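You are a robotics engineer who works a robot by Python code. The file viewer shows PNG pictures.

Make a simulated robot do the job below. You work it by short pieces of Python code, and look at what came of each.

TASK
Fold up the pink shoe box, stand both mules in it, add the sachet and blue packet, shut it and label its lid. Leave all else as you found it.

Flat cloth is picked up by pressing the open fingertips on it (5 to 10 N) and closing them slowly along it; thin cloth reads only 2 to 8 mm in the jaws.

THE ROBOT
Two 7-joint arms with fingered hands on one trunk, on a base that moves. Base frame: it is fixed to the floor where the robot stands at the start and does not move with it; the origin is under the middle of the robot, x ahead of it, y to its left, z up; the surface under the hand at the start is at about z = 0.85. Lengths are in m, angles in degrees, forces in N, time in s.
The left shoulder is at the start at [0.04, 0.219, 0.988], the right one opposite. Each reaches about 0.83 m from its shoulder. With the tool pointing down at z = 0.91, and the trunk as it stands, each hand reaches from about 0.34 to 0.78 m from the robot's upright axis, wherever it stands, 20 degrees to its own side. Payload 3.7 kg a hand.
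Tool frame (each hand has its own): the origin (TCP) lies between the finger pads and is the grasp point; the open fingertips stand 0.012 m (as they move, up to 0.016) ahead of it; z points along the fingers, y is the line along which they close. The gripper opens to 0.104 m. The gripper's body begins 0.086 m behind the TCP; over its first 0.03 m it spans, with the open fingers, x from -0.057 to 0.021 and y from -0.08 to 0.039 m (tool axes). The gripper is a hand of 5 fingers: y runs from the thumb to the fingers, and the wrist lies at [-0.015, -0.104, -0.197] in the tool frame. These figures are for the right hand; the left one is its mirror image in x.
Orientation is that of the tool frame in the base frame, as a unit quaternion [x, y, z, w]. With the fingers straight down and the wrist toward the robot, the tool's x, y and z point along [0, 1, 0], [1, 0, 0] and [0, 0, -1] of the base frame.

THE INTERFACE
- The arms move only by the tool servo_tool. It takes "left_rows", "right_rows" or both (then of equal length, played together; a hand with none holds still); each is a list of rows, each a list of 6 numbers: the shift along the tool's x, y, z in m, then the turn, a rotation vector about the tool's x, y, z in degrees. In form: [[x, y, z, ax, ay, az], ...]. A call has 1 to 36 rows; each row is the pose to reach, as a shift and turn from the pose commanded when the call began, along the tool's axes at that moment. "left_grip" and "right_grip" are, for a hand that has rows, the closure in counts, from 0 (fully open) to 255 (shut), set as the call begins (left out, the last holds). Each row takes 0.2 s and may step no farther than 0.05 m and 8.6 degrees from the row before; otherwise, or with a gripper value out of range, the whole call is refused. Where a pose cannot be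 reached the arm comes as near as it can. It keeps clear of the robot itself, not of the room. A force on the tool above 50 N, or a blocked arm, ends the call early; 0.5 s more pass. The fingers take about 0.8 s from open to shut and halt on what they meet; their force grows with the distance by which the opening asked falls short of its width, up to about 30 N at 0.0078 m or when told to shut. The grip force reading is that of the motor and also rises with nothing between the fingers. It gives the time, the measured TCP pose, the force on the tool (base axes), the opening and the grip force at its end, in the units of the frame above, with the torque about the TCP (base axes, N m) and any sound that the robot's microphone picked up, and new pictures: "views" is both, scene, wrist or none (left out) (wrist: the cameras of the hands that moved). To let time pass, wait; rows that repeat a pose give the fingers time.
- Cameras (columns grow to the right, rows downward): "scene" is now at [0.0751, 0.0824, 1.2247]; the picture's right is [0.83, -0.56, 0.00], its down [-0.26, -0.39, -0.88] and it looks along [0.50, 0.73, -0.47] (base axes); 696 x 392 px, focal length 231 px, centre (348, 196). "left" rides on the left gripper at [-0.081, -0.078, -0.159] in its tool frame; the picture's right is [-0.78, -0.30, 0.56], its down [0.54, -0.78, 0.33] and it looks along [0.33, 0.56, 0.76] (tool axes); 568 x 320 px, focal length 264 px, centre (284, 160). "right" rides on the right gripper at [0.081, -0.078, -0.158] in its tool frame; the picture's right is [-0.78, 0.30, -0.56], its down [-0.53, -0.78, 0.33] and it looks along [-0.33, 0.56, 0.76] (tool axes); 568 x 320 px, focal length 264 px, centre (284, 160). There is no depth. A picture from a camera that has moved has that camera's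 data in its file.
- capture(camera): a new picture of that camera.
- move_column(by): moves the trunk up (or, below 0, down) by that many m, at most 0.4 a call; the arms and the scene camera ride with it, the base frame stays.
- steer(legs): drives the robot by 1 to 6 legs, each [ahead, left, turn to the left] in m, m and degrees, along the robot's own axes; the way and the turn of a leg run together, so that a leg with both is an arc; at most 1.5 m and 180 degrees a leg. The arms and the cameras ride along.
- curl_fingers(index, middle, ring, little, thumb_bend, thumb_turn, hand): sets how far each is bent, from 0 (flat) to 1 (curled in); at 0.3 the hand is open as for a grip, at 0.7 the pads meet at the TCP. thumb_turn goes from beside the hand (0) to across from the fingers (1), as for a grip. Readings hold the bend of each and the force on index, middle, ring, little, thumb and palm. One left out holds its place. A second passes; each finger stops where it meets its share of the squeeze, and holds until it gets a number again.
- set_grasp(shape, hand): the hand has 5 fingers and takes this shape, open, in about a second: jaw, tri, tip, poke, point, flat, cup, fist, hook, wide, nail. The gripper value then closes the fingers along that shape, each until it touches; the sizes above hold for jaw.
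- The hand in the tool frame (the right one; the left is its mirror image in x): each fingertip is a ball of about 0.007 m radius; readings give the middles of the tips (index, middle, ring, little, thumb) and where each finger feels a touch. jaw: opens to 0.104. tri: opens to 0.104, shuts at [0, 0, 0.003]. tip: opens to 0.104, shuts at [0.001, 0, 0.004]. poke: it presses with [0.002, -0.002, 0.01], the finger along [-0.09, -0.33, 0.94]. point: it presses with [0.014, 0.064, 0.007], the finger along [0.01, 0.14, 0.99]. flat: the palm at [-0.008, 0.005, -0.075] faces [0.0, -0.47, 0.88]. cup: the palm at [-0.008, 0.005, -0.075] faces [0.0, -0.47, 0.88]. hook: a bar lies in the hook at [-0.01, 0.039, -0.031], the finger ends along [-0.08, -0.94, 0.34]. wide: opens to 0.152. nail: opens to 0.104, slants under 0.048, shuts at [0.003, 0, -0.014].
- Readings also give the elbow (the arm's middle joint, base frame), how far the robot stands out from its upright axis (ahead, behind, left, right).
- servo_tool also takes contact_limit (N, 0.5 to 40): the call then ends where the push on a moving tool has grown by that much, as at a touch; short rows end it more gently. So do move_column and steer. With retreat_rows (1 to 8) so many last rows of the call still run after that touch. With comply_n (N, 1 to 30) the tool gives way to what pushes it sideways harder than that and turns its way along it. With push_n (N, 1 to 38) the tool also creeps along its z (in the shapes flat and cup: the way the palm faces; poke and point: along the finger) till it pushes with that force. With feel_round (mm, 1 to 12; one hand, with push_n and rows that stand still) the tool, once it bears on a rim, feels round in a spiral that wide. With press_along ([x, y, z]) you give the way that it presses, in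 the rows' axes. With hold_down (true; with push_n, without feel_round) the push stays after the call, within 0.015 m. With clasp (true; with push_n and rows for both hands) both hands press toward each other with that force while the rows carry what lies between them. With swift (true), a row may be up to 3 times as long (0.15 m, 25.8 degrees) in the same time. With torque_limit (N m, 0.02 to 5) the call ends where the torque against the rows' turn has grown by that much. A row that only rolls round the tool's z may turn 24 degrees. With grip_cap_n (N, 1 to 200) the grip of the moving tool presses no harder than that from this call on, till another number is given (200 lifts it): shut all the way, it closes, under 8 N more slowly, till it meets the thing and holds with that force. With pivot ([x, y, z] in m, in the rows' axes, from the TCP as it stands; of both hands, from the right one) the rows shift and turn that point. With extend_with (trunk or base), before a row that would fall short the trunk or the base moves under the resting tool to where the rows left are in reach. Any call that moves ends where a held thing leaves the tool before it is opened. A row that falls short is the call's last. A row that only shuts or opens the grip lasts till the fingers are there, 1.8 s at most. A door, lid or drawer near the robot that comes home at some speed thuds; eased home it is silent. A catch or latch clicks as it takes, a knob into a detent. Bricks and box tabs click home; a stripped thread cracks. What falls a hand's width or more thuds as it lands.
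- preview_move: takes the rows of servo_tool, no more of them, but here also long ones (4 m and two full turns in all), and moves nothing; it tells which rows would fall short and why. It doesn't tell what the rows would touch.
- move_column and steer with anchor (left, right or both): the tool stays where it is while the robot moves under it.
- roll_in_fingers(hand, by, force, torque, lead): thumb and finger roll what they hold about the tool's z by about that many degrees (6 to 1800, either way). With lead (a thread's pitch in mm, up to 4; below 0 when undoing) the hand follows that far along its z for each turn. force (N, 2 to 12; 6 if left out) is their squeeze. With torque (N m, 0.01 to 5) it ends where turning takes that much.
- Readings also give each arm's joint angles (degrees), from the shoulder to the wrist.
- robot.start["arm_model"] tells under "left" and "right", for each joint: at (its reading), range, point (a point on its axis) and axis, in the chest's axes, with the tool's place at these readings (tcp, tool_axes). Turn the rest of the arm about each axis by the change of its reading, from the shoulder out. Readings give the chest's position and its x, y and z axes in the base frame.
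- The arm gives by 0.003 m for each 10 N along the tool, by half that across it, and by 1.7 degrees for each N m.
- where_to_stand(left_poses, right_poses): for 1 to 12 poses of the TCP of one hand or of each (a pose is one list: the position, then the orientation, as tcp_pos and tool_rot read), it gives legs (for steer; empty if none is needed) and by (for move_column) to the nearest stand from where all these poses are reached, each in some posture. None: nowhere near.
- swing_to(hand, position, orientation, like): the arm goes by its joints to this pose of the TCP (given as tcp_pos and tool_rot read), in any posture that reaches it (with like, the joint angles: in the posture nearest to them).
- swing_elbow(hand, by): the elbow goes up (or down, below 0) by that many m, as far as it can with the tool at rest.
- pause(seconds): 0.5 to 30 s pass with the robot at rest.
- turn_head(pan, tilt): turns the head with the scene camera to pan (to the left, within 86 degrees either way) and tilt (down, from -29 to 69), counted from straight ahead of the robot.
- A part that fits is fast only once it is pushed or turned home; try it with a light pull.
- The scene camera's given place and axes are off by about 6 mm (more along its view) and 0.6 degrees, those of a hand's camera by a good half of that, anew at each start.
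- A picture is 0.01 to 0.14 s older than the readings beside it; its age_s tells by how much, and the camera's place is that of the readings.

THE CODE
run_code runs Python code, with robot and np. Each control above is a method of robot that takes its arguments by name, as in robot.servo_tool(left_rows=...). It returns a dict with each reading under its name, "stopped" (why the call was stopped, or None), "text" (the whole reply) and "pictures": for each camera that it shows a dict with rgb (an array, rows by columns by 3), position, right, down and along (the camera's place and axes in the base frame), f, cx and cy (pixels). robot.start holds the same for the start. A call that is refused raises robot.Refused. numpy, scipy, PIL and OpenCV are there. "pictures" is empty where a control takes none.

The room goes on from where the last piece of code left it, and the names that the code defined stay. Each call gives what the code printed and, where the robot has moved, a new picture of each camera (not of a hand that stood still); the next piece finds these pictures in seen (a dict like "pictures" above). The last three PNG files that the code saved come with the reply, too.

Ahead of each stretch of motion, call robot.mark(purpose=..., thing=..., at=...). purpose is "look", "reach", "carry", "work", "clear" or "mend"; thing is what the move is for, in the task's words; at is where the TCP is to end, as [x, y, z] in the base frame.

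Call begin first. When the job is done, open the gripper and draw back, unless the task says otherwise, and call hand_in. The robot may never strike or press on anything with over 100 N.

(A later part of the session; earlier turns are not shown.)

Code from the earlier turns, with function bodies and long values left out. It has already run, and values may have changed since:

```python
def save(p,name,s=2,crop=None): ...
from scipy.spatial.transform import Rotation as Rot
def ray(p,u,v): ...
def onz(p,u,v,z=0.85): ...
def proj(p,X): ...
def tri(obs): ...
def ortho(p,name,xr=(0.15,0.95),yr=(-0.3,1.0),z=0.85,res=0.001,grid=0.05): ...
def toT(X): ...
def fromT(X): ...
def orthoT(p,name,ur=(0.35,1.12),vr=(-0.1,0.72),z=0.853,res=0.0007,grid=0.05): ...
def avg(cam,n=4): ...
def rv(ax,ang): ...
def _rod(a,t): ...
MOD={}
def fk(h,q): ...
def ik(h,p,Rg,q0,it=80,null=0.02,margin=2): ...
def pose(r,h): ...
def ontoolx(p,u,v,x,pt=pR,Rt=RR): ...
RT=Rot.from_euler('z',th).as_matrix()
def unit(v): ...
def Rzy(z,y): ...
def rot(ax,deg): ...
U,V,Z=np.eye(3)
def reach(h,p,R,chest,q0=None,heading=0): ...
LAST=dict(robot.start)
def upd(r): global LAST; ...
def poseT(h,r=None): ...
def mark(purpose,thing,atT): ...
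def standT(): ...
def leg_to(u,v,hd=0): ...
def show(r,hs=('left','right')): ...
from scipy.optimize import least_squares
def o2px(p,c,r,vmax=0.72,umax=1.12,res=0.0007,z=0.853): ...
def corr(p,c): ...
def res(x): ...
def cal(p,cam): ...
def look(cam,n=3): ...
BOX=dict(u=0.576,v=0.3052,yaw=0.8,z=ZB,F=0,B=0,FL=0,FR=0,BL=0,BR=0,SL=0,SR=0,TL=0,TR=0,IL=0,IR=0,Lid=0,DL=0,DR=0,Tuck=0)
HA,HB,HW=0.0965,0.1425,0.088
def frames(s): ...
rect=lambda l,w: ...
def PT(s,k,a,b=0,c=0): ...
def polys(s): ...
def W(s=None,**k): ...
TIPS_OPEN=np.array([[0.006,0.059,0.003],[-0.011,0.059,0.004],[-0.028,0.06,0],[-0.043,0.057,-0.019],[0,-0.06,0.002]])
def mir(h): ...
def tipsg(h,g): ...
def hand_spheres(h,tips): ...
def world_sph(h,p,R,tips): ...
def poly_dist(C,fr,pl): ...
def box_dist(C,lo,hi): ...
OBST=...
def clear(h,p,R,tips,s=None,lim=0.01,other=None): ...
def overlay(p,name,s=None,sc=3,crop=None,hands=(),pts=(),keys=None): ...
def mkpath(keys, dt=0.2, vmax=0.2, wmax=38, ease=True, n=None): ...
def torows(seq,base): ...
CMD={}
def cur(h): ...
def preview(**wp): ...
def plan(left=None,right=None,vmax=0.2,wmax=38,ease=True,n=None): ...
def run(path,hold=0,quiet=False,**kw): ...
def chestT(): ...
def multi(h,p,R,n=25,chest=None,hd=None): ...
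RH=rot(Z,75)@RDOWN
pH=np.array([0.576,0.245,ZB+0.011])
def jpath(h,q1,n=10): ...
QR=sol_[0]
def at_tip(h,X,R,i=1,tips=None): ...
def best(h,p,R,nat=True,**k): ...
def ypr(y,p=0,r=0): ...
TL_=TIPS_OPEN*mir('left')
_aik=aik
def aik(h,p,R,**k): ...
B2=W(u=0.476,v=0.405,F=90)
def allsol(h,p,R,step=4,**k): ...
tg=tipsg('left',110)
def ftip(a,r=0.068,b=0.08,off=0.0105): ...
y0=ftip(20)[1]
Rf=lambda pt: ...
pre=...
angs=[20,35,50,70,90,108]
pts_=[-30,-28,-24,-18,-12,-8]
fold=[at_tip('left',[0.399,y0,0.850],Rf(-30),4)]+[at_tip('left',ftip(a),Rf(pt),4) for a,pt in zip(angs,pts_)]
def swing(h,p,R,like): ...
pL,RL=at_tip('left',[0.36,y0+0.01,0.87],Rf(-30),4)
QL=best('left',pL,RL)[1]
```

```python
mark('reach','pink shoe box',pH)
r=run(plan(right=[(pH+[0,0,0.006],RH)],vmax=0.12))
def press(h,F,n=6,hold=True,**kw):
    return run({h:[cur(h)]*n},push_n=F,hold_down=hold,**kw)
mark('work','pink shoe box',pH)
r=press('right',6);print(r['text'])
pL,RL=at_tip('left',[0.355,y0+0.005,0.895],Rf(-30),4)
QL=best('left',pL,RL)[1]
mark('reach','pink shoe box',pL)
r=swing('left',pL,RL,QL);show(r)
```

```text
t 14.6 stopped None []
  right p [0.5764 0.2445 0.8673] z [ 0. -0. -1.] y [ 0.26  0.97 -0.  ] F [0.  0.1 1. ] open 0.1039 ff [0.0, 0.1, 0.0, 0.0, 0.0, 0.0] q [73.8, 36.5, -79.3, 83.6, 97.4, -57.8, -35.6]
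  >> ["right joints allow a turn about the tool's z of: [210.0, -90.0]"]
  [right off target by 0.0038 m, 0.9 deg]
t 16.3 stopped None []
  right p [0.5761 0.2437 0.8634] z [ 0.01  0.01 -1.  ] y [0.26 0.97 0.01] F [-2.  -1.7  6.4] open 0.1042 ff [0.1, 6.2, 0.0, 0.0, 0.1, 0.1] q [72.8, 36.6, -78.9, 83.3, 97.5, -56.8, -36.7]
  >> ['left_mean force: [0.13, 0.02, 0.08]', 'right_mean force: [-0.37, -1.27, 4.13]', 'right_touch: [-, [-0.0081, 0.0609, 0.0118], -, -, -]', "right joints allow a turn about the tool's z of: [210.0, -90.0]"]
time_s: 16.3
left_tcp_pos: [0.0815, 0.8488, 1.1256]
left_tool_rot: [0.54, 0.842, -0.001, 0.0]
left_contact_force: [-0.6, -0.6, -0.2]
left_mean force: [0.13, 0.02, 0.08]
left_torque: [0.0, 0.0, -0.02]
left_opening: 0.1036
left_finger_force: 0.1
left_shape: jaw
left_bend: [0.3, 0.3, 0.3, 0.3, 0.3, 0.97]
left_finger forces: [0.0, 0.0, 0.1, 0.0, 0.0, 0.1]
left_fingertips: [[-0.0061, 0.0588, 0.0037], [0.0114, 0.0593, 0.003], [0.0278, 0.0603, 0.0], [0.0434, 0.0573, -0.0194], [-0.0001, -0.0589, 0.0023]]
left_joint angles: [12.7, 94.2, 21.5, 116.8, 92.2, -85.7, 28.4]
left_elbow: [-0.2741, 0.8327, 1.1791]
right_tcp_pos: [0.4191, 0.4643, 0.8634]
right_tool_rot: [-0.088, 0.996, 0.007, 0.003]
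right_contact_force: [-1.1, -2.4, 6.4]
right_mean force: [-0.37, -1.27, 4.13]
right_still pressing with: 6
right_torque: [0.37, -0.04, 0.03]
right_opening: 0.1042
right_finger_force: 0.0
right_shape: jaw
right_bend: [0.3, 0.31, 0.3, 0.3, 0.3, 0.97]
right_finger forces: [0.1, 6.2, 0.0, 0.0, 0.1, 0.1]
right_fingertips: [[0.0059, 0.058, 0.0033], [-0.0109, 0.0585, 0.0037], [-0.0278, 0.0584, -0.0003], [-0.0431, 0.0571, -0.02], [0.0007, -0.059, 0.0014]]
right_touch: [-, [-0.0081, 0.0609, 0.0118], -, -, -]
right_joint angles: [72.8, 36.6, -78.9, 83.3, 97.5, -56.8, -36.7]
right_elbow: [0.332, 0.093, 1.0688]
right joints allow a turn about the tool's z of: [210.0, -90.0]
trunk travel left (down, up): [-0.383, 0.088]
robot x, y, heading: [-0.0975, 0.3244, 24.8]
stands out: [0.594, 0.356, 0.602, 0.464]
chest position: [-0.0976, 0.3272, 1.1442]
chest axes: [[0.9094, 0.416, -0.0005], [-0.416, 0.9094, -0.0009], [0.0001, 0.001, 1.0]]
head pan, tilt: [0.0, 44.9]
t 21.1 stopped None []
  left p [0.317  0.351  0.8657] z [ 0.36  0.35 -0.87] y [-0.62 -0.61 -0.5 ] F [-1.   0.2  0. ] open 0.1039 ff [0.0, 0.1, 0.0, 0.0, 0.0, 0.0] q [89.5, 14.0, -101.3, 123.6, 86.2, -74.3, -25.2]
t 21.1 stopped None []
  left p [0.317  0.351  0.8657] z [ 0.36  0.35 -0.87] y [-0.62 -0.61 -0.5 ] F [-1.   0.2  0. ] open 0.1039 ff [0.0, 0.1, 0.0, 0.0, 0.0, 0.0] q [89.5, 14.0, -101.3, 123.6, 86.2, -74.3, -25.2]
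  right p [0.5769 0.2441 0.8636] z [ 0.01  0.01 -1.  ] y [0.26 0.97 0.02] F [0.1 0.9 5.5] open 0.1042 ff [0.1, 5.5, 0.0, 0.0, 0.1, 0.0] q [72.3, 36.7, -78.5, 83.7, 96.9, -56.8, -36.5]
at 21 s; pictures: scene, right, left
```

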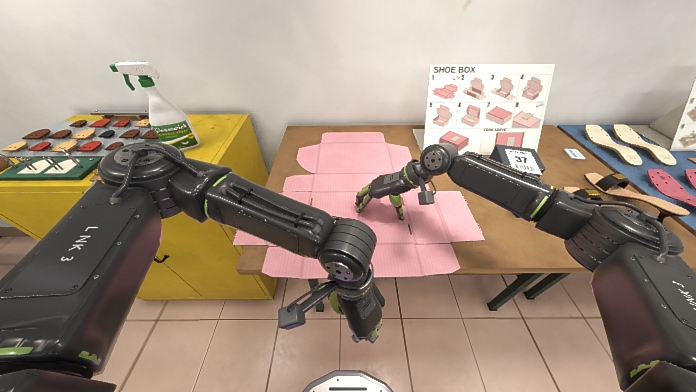

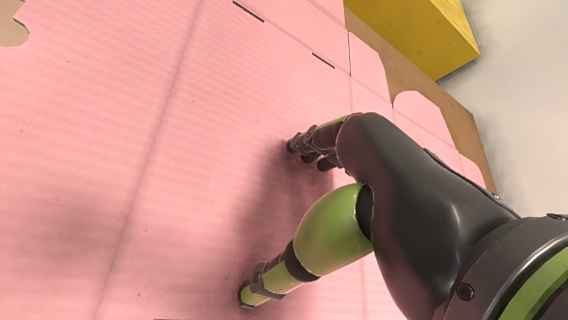

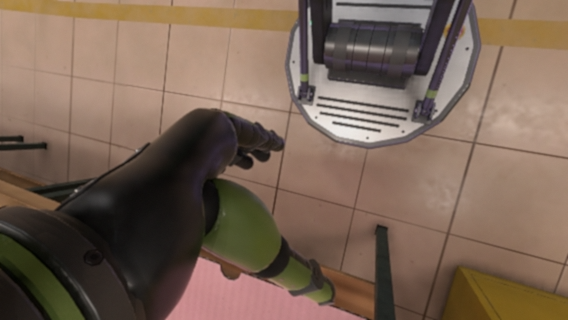

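```python
ZT=0.850;ZB=0.852;BOX['z']=ZB;OBST['table']=([0.413,-0.56,ZT-0.025],[1.085,0.60,ZT])
r=upd(robot.servo_tool(right_rows=[[0,0,0.001,-0.9,0,0]]+[[0,0,0.001,-1.6,0,0]]*3,push_n=7,hold_down=True));show(r,['right']);print(r.get('right_touch'))
def ftip(a,r=0.068,b=0.07,off=0.0105): return PT(W(F=a),'F',r,b,-off)
y0=ftip(20)[1]
pre=[at_tip('left',[0.362,y0,0.835],Rf(-30),4),at_tip('left',[0.396,y0,0.821],Rf(-30),4)]
fold=[at_tip('left',[0.398,y0,0.852],Rf(-30),4)]+[at_tip('left',ftip(a),Rf(pt),4) for a,pt in zip(angs,pts_)]
print(clear('left',*fold[-1],TL_,W(F=108),0.02,('right',*poseT('right'),TIPS_OPEN)))
r=preview(left=pre+fold)
if 'fall short' not in r['text']:
    mark('reach','front wall of the pink shoe box',pre[-1][0])
    r=run(plan(left=pre,vmax=0.12))
    mark('work','front wall of the pink shoe box',fold[-1][0])
    r=run(plan(left=fold,vmax=0.07),hold=2);show(r,['right'])
```

```text
t 22.4 stopped None []
  right p [0.5771 0.2449 0.8629] z [ 0.01  0.04 -1.  ] y [0.26 0.96 0.04] F [-0.2  0.8  8.2] open 0.1038 ff [0.0, 3.7, 0.0, 0.1, 4.7, 0.0] q [71.5, 37.1, -77.8, 83.7, 97.4, -55.9, -37.3]
[None, [-0.0079, 0.0615, 0.0116], None, None, [-0.0001, -0.061, 0.0064]]
{'thumb>F': 9, 'thumb_tip>F': 3}
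every row is in reach
left fingertips at the last pose, as now bent (base frame): [[0.242, 0.44, 0.902], [0.258, 0.433, 0.901], [0.273, 0.426, 0.905], [0.287, 0.421, 0.924], [0.287, 0.547, 0.92]]
t 24.1 stopped None []
  left p [0.3601 0.337  0.7919] z [ 0.35  0.36 -0.87] y [-0.61 -0.62 -0.5 ] F [-0.2  0.3  0.3] open 0.1039 ff [0.0, 0.0, 0.0, 0.0, 0.0, 0.0] q [81.8, 11.8, -107.2, 109.5, 80.1, -69.5, -34.7]
  >> ['right_touch: [-, [-0.0081, 0.0608, 0.0114], -, -, [-0.0005, -0.0601, 0.0077]]', "left joints allow a turn about the tool's z of: [120.0, -100.0]"]
t 27.6 stopped None []
  left p [0.449  0.334  0.9142] z [ 0.1   0.1  -0.99] y [-0.69 -0.71 -0.14] F [-2.9  2.6 -0.3] open 0.0984 ff [0.0, 0.1, 0.1, 0.1, 3.1, 0.1] q [86.4, 20.6, -88.7, 90.9, 112.9, -77.6, -66.7]
  >> ['left_mean force: [-3.34, 0.76, -1.05]', 'left_touch: [-, -, -, -, [0.0053, -0.0645, -0.0033]]', 'right_mean force: [1.52, 1.09, 5.85]', 'right_touch: [-, [-0.007, 0.0626, 0.0116], -, -, [0.0052, -0.0617, 0.0077]]', "left joints allow a turn about the tool's z of: [120.0, -210.0]"]
t 27.6 stopped None []
  right p [0.5776 0.2439 0.8623] z [ 0.01  0.02 -1.  ] y [0.26 0.97 0.03] F [1.  0.7 7.7] open 0.0936 ff [0.0, 0.3, 0.0, 0.1, 7.7, 0.0] q [72.0, 37.0, -77.8, 83.8, 97.2, -56.7, -36.9]
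at 28 s; pictures: scene, right, left
```

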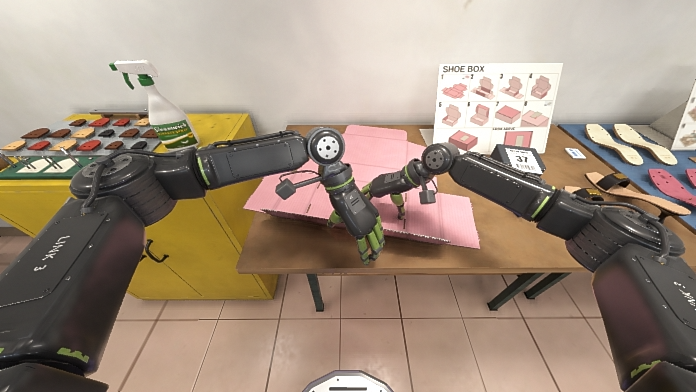

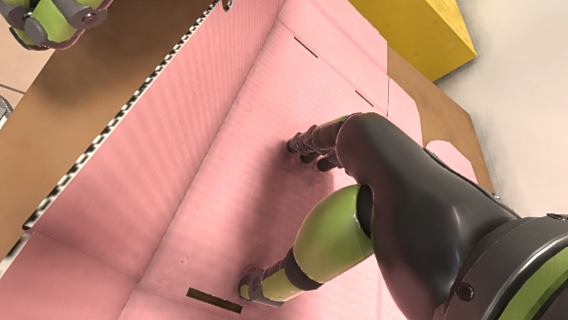

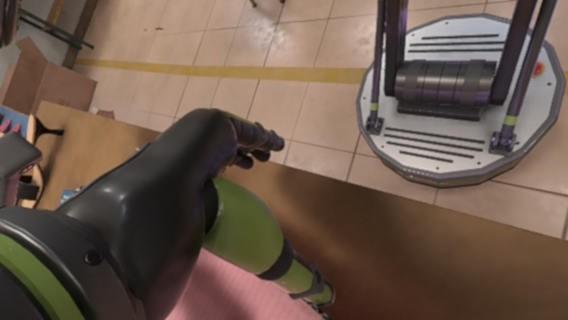

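```python
S2=look('scene');R2=look('right')
print(LAST['right_fingertips'],LAST['left_fingertips'])
orthoT(S2,'a.png',z=ZB,vr=(-0.45,0.65),res=0.0008)
orthoT(R2,'b.png',z=ZB)
overlay(S2,'c.png',None,sc=4,crop=(230,50,600,290))
```

```text
[[0.0059, 0.058, 0.0033], [-0.011, 0.0593, 0.0039], [-0.0278, 0.0584, -0.0003], [-0.0431, 0.0571, -0.02], [0.001, -0.0556, 0.0013]] [[-0.0061, 0.0588, 0.0037], [0.0114, 0.0593, 0.003], [0.0278, 0.0603, 0.0], [0.0434, 0.0573, -0.0194], [0.0009, -0.061, 0.001]]
at 33 s; pictures: a.png, b.png, c.png
```

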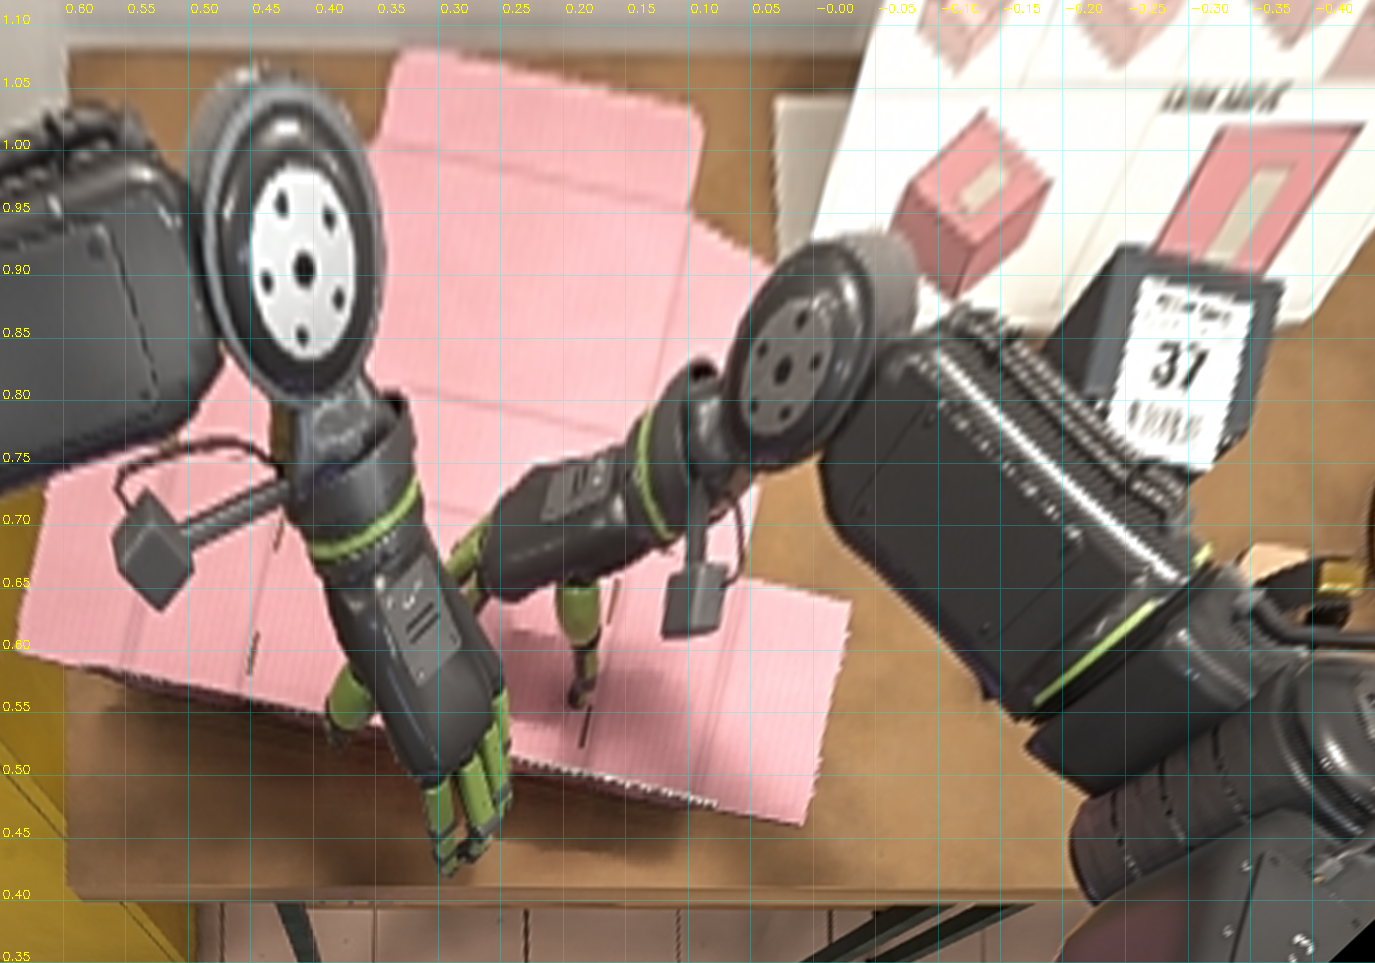

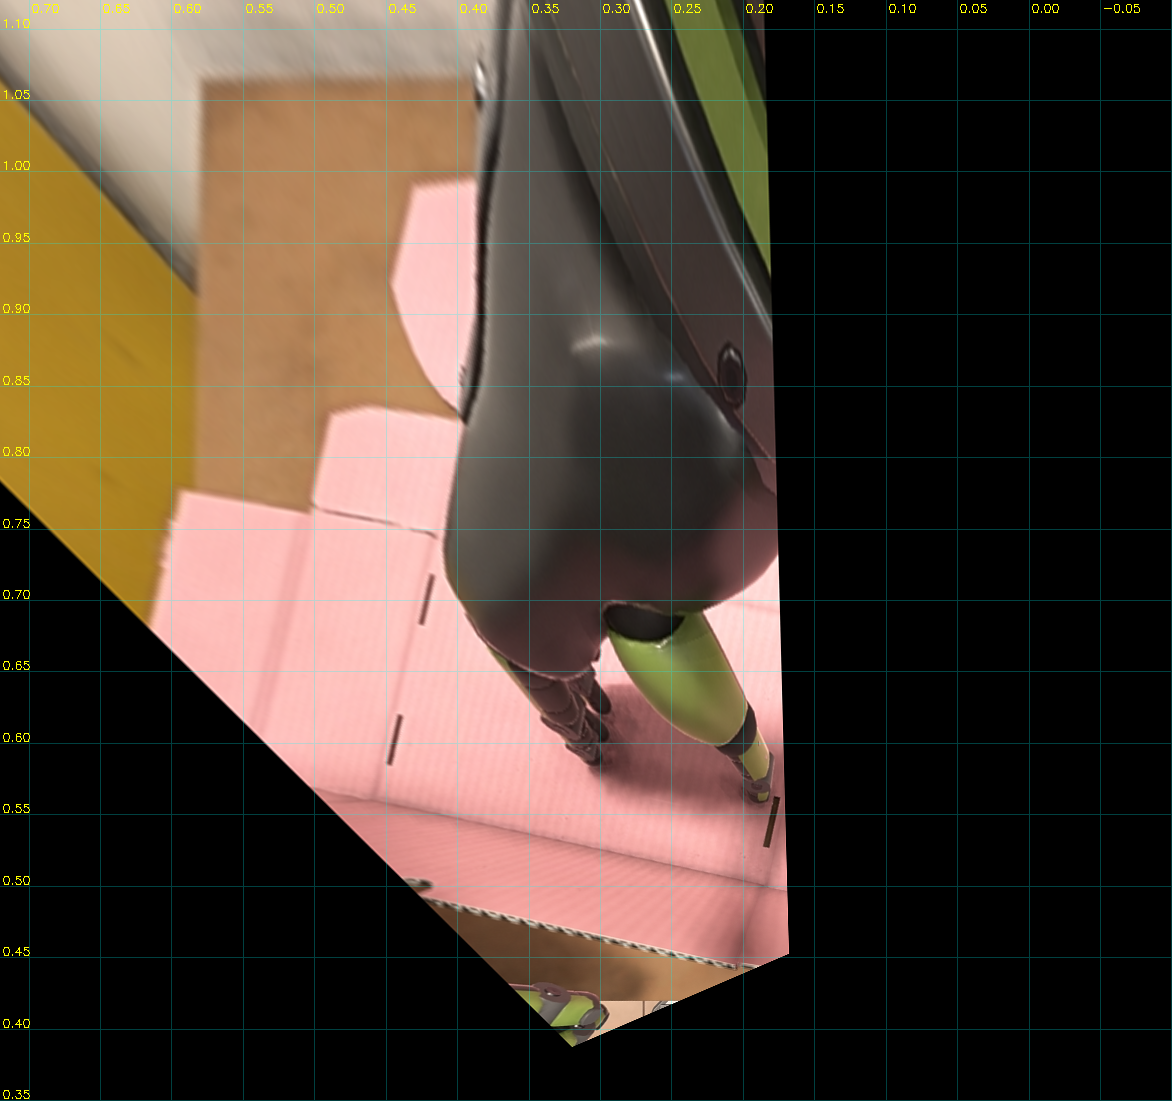

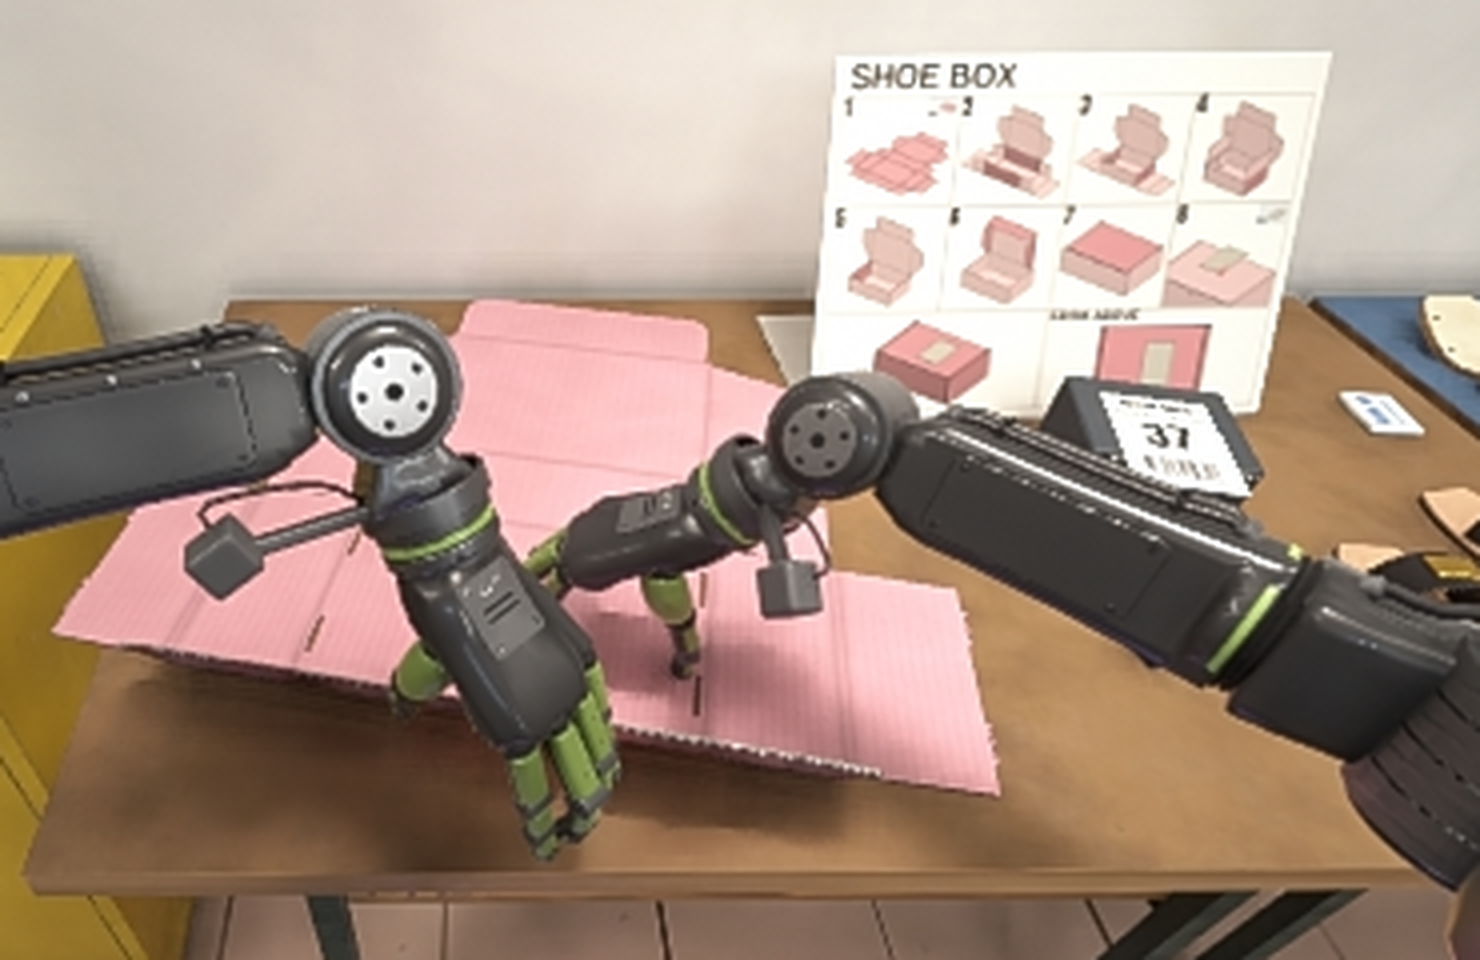

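```python
def edgefit(pics,s,free,keys=None,iters=4,rng=(10,6,4,3),verbose=True):
    pass
def fitpts(s,free,obs):
    # obs: (pic,(px,py),panel,(a,b)) for points, or (pic,(px,py),panel,(a0,b0,a1,b1)) for a point on a line
    def res(x):
        s2=W(s,**dict(zip(free,x)));o=[]
        for p,px,k,ab in obs:
            if len(ab)==2:o+=list(proj(p,fromT(PT(s2,k,*ab)))-px)
            else:
                A=proj(p,fromT(PT(s2,k,*ab[:2])));B=proj(p,fromT(PT(s2,k,*ab[2:])));d=unit(B-A);e=np.array(px)-A;o.append(d[0]*e[1]-d[1]*e[0])
        return np.array(o)
    sc=[0.001 if k in'uvz' else 0.5 for k in free]
    so=least_squares(res,[s[k] for k in free],x_scale=sc);s2=W(s,**dict(zip(free,map(float,so.x))))
    print({k:round(s2[k],4) for k in free},'res',so.fun.round(1));return s2
SLOT=dict(LB=(0.051,0.137),LF=(-0.051,0.137),RB=(0.051,-0.137),RF=(-0.051,-0.137))
z4=lambda x,y,crop=(230,50),sc=4:((x+0.5)/sc-0.5+crop[0],(y+0.5)/sc-0.5+crop[1])
ob=[(R2,o2px(R2,427,600,z=ZB),'base',SLOT['LB']),(R2,o2px(R2,395,740,z=ZB),'base',SLOT['LF']),(R2,o2px(R2,772,822,z=ZB),'base',SLOT['RF']),
(S2,z4(999,795),'IR',(0.0855,-0.091)),(S2,z4(955,589),'IR',(0.0855,0.091)),(S2,z4(52,632),'IL',(0.0855,-0.091)),
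(R2,(100,131),'F',(HW,-0.1,HW,0.1)),(R2,(180,47),'F',(HW,-0.1,HW,0.1))]
BOX=fitpts(W(u=0.62,yaw=-12,F=65),['u','v','yaw','F'],ob)
overlay(R2,'a.png',BOX,sc=2.5);overlay(S2,'b.png',BOX,sc=4,crop=(230,50,600,290))
```

```text
{'u': 0.6237, 'v': 0.302, 'yaw': -12.7486, 'F': 62.523} res [ 1.7 -0.7  1.6 -1.  -1.3 -0.1  0.7 -1.2  1.  -0.8  0.4 -1.7 -2.2  3. ]
at 33 s; pictures: a.png, b.png
```

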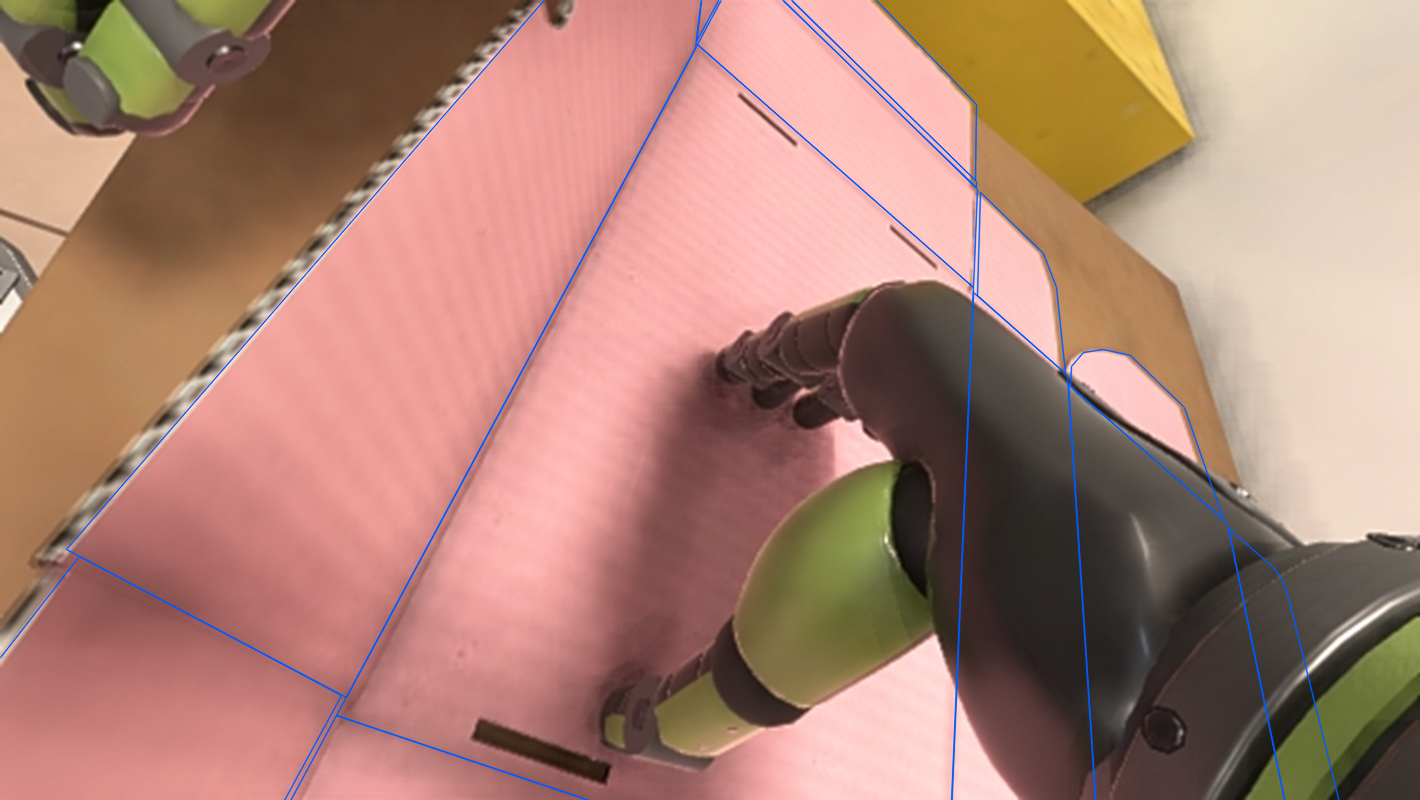

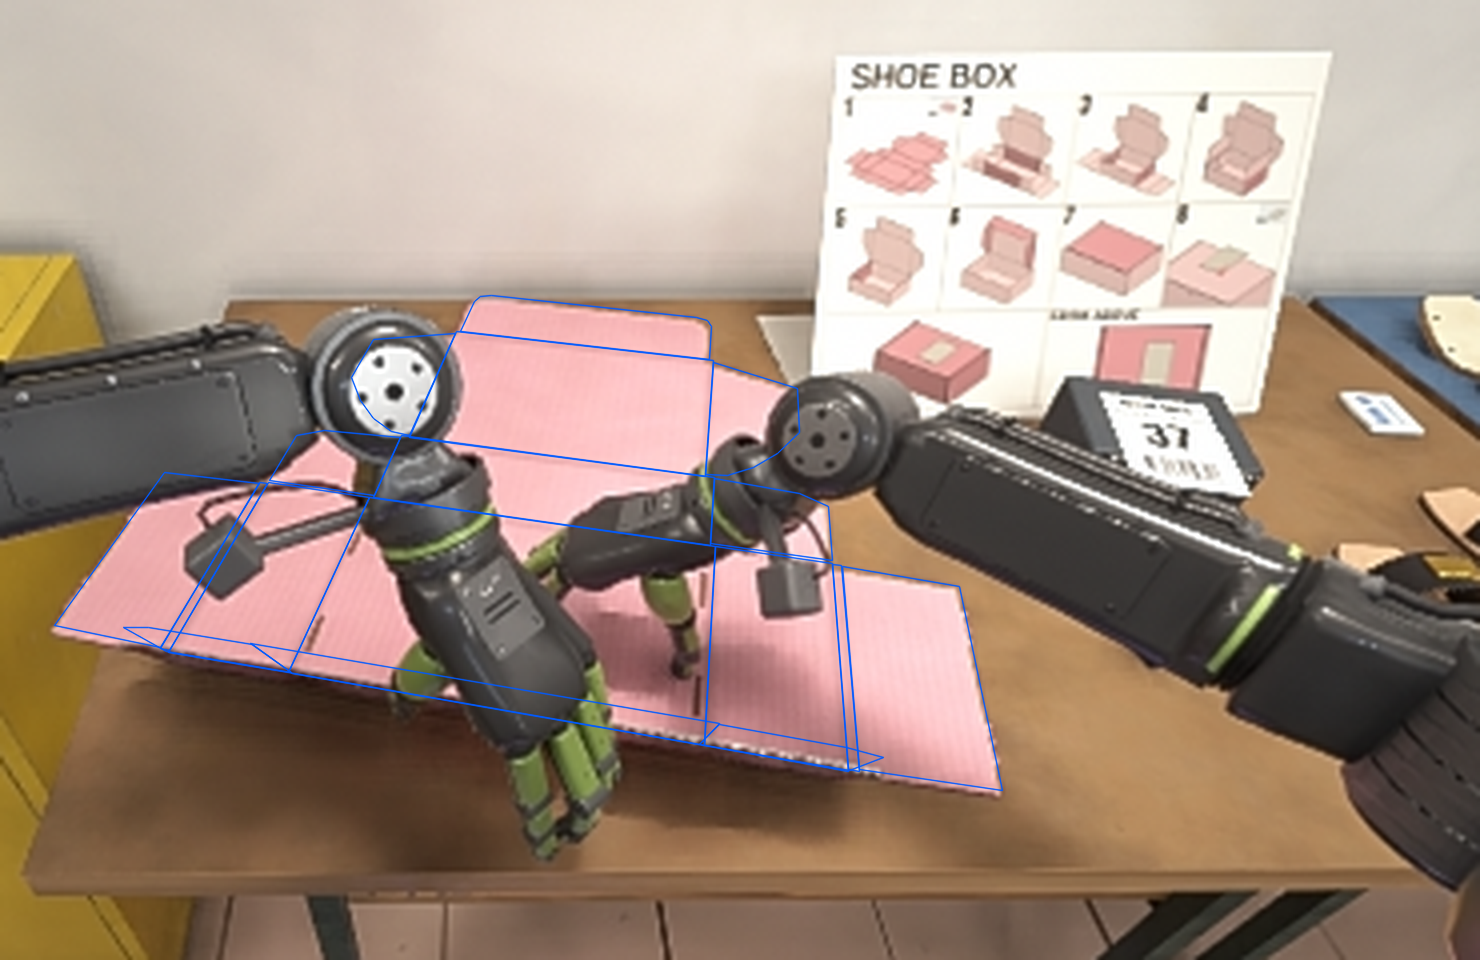

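```python
def holdpose(s,a,b,yaw,h='right',dz=0.0):
    R=rot(Z,s['yaw'])@ypr(yaw,-1.8);return (PT(s,'base',a,b)*[1,1,0]+[0,0,0.8625+dz],R)
Bt=W(u=0.576,v=0.335,yaw=0)
hp=holdpose(Bt,0.035,0.02,88)
for a,pt in((90,-12),(110,-10),(130,-6),(140,-4)):
    p,R=at_tip('left',PT(W(Bt,F=a),'F',0.068,0.04,-0.0115),Rf(pt),4)
    print(a,clear('left',p,R,TL_,W(Bt,F=a),0.008,('right',*hp,TIPS_OPEN)),clear('right',*hp,TIPS_OPEN,W(Bt,F=a),0.008).keys(),best('left',p,R)[0])
h0=holdpose(BOX,0.035,0.02,88,dz=0.006);pr,Rr=poseT('right');pl,Rl=poseT('left')
sb=at_tip('left',[0.385,0.375,0.885],Rf(-27),4)
wl=[(pl*0.6+sb[0]*0.4+[0,0,0.004],Rf(-15)),(pl*0.2+sb[0]*0.8,Rf(-23)),sb]
wr=[(pr+[0,0,0.012],Rr),(h0[0]+[-0.004,-0.005,0.008],h0[1]),h0]
r=preview(left=wl,right=wr)
mark('mend','pink shoe box',h0[0])
r=run(plan(left=wl,right=wr,vmax=0.12))
R3=look('right');S3=look('scene')
```

```text
90 {'thumb_tip>F': 4} dict_keys(['idx_tip>base', 'mid_tip>base', 'ring_tip>base', 'thumb_tip>base', 'idx_tip>table', 'mid_tip>table', 'ring_tip>table', 'thumb_tip>table']) 43
110 {'thumb_tip>F': 4, 'palm>other': -8, 'wrist>other': 1} dict_keys(['idx_tip>base', 'mid_tip>base', 'ring_tip>base', 'thumb_tip>base', 'idx_tip>table', 'mid_tip>table', 'ring_tip>table', 'thumb_tip>table']) 42
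130 {'thumb_tip>F': 3, 'lit>other': -3, 'palm>other': -21, 'wrist>other': -4} dict_keys(['idx_tip>base', 'mid_tip>base', 'ring_tip>base', 'thumb_tip>base', 'idx_tip>table', 'mid_tip>table', 'ring_tip>table', 'thumb_tip>table']) 41
140 {'thumb_tip>F': 3, 'lit>other': -6, 'palm>other': -21, 'wrist>other': -2} dict_keys(['idx_tip>base', 'mid_tip>base', 'ring_tip>base', 'thumb_tip>base', 'idx_tip>table', 'mid_tip>table', 'ring_tip>table', 'thumb_tip>table']) 38
every row is in reach
left fingertips at the last pose, as now bent (base frame): [[0.151, 0.408, 0.83], [0.167, 0.401, 0.829], [0.182, 0.393, 0.832], [0.194, 0.382, 0.85], [0.19, 0.501, 0.884]]
right fingertips at the last pose, as now bent (base frame): [[0.45, 0.62, 0.86], [0.467, 0.624, 0.859], [0.484, 0.627, 0.863], [0.499, 0.628, 0.882], [0.476, 0.509, 0.864]]
t 37.1 stopped None []
  left p [0.3481 0.3363 0.8595] z [ 0.32  0.32 -0.89] y [-0.63 -0.63 -0.46] F [-0.2 -0.8 -0.3] open 0.0985 ff [0.0, 0.0, 0.1, 0.0, 0.0, 0.0] q [87.9, 14.5, -100.8, 115.9, 88.6, -72.5, -33.6]
  right p [0.6612 0.3122 0.866 ] z [-0.01 -0.02 -1.  ] y [ 0.26  0.97 -0.02] F [-0.3 -0.9  4.2] open 0.0991 ff [0.1, 3.7, 0.0, 0.0, 0.1, 0.1] q [76.8, 12.2, -77.0, 47.2, 99.6, -63.0, -48.4]
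  >> ['right_touch: [-, [-0.0111, 0.0619, 0.0115], -, -, -]', "left joints allow a turn about the tool's z of: [130.0, -100.0]", "right joints allow a turn about the tool's z of: [140.0, -10.0]"]
at 37 s; pictures: scene, right, left
```

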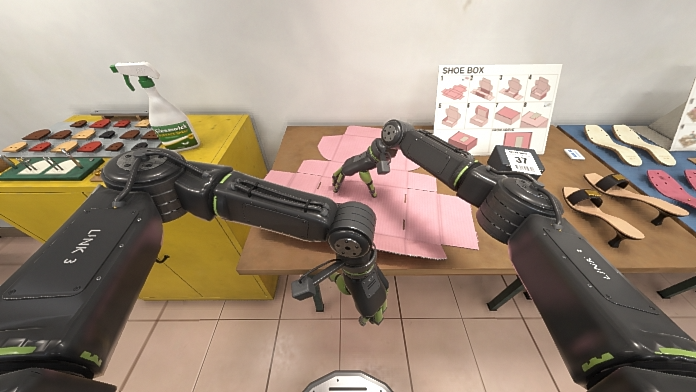

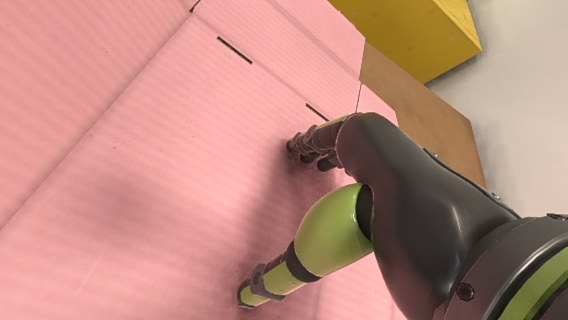

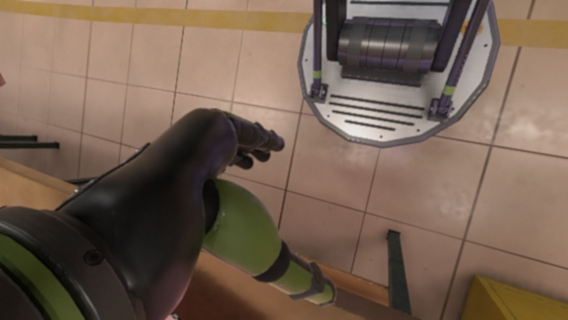

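```python
overlay(S3,'a.png',W(BOX,F=30),sc=5,crop=(230,110,500,290))
overlay(S3,'b.png',None,sc=5,crop=(230,110,500,290))
print(LAST['right_fingertips'],LAST['left_fingertips'])
```

```text
[[0.0059, 0.058, 0.0033], [-0.011, 0.0593, 0.0039], [-0.0278, 0.0584, -0.0003], [-0.0431, 0.0571, -0.02], [0.0, -0.0588, 0.0022]] [[-0.0061, 0.0588, 0.0037], [0.0114, 0.0593, 0.003], [0.0278, 0.0603, 0.0], [0.0434, 0.0573, -0.0194], [0.0002, -0.0598, 0.0024]]
at 37 s; pictures: a.png, b.png
```

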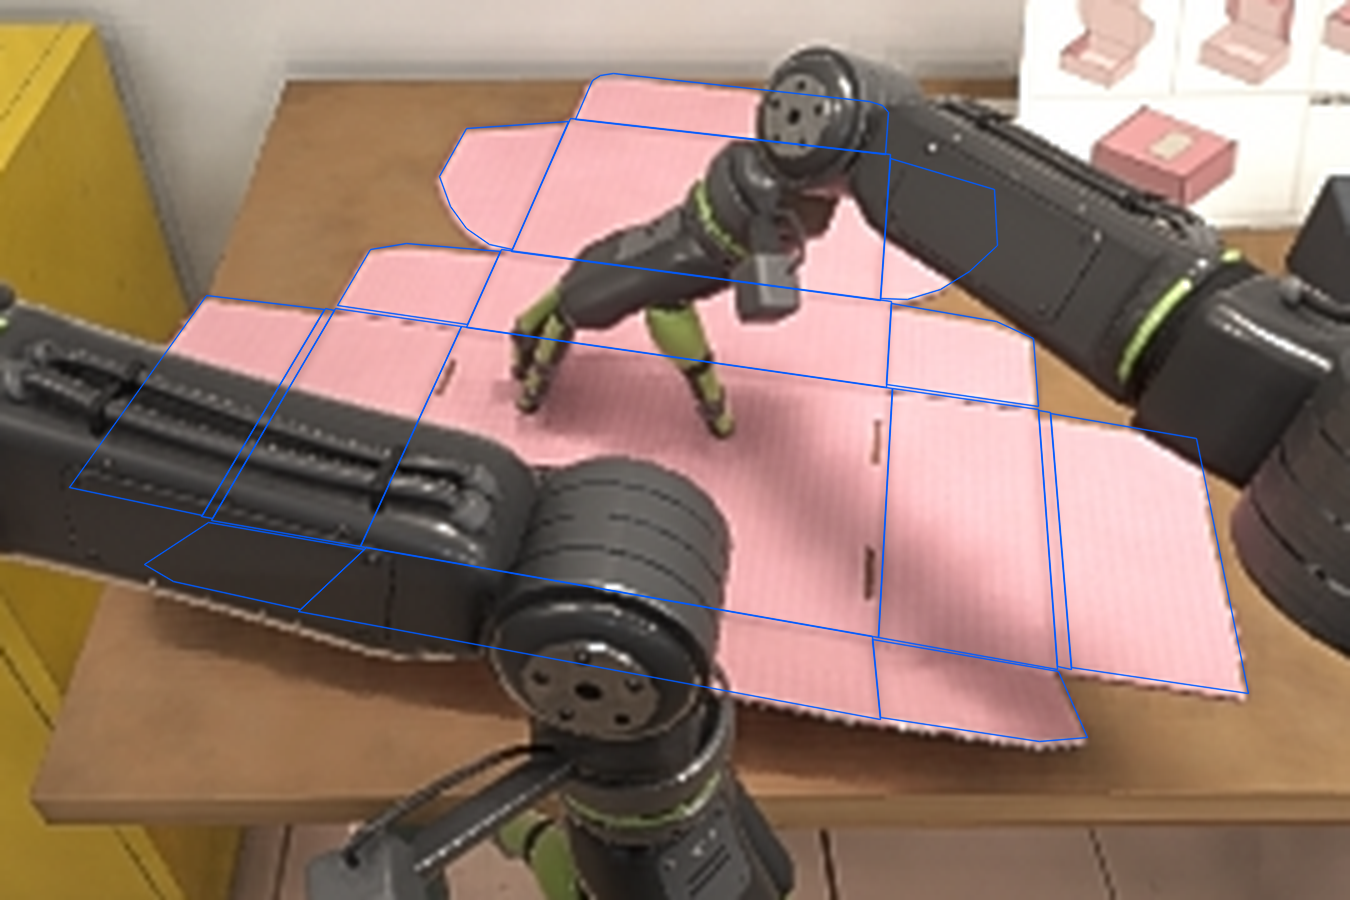

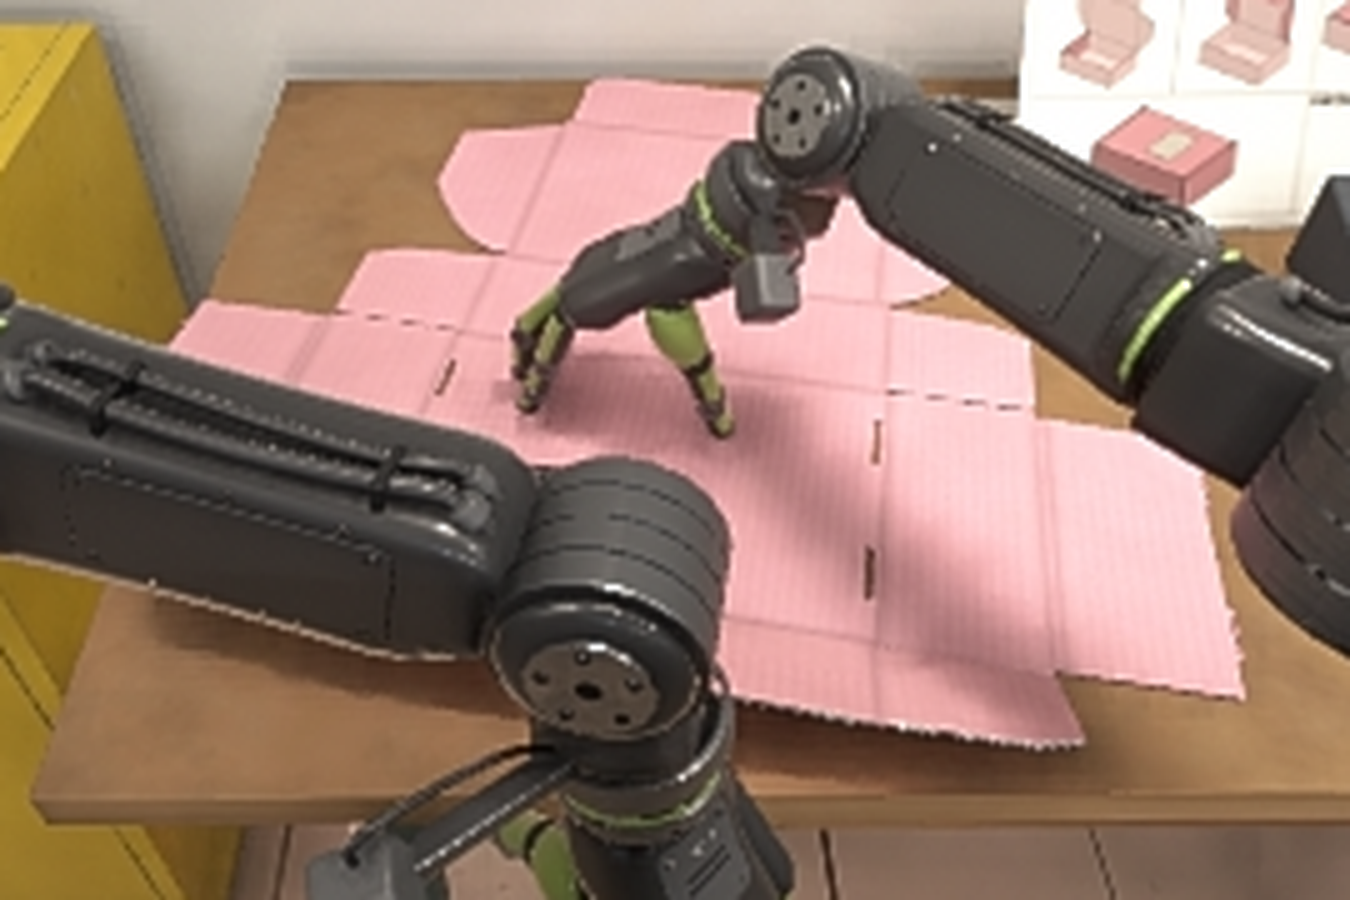

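```python
def holdpose(s,a,b,yaw,h='right',dz=0.0,tilt=1.6):
    R=rot(Z,s['yaw'])@ypr(yaw,tilt);return (PT(s,'base',a,b)*[1,1,0]+[0,0,0.8625+dz],R)
BOX=W(F=30,u=0.6225,v=0.303,yaw=-12.5)
CMD.pop('right',None)
pr,Rr=poseT('right');h1=holdpose(BOX,0.035,0.02,88);h1=(np.r_[pr[:2],0.8625],h1[1])
Bt=W(u=0.576,v=0.335,yaw=0)
d=rot(Z,12.5);h2=(np.array([0.576,0.335,0])+d@(h1[0]-[BOX['u'],BOX['v'],0]),d@h1[1])
p1=plan(right=[h1],n=3)['right']+[h1]*2
p2=mkpath({'right':[h1,h2]},vmax=0.04,wmax=12)['right']
mark('mend','pink shoe box',h2[0])
r=run({'right':p1+p2},push_n=9,hold_down=True)
R4=look('right');S4=look('scene')
overlay(S4,'a.png',Bt,sc=5,crop=(215,110,485,290));overlay(R4,'b.png',Bt,sc=2.5)
```

```text
[right off target by 0.0006 m, 0.2 deg]
t 40.5 stopped None []
  right p [0.6123 0.3524 0.8623] z [ 0.    0.03 -1.  ] y [0.03 1.   0.03] F [ 3.3 -2.3  8.5] open 0.0949 ff [0.1, 5.0, 0.0, 0.0, 4.2, 0.0] q [73.5, 12.9, -74.9, 56.5, 100.6, -64.9, -53.9]
  >> ['right_touch: [-, [-0.0105, 0.0616, 0.0124], -, -, [0.0029, -0.0626, 0.0079]]', "right joints allow a turn about the tool's z of: [160.0, -30.0]"]
at 44 s; pictures: scene, right, a.png, b.png
```

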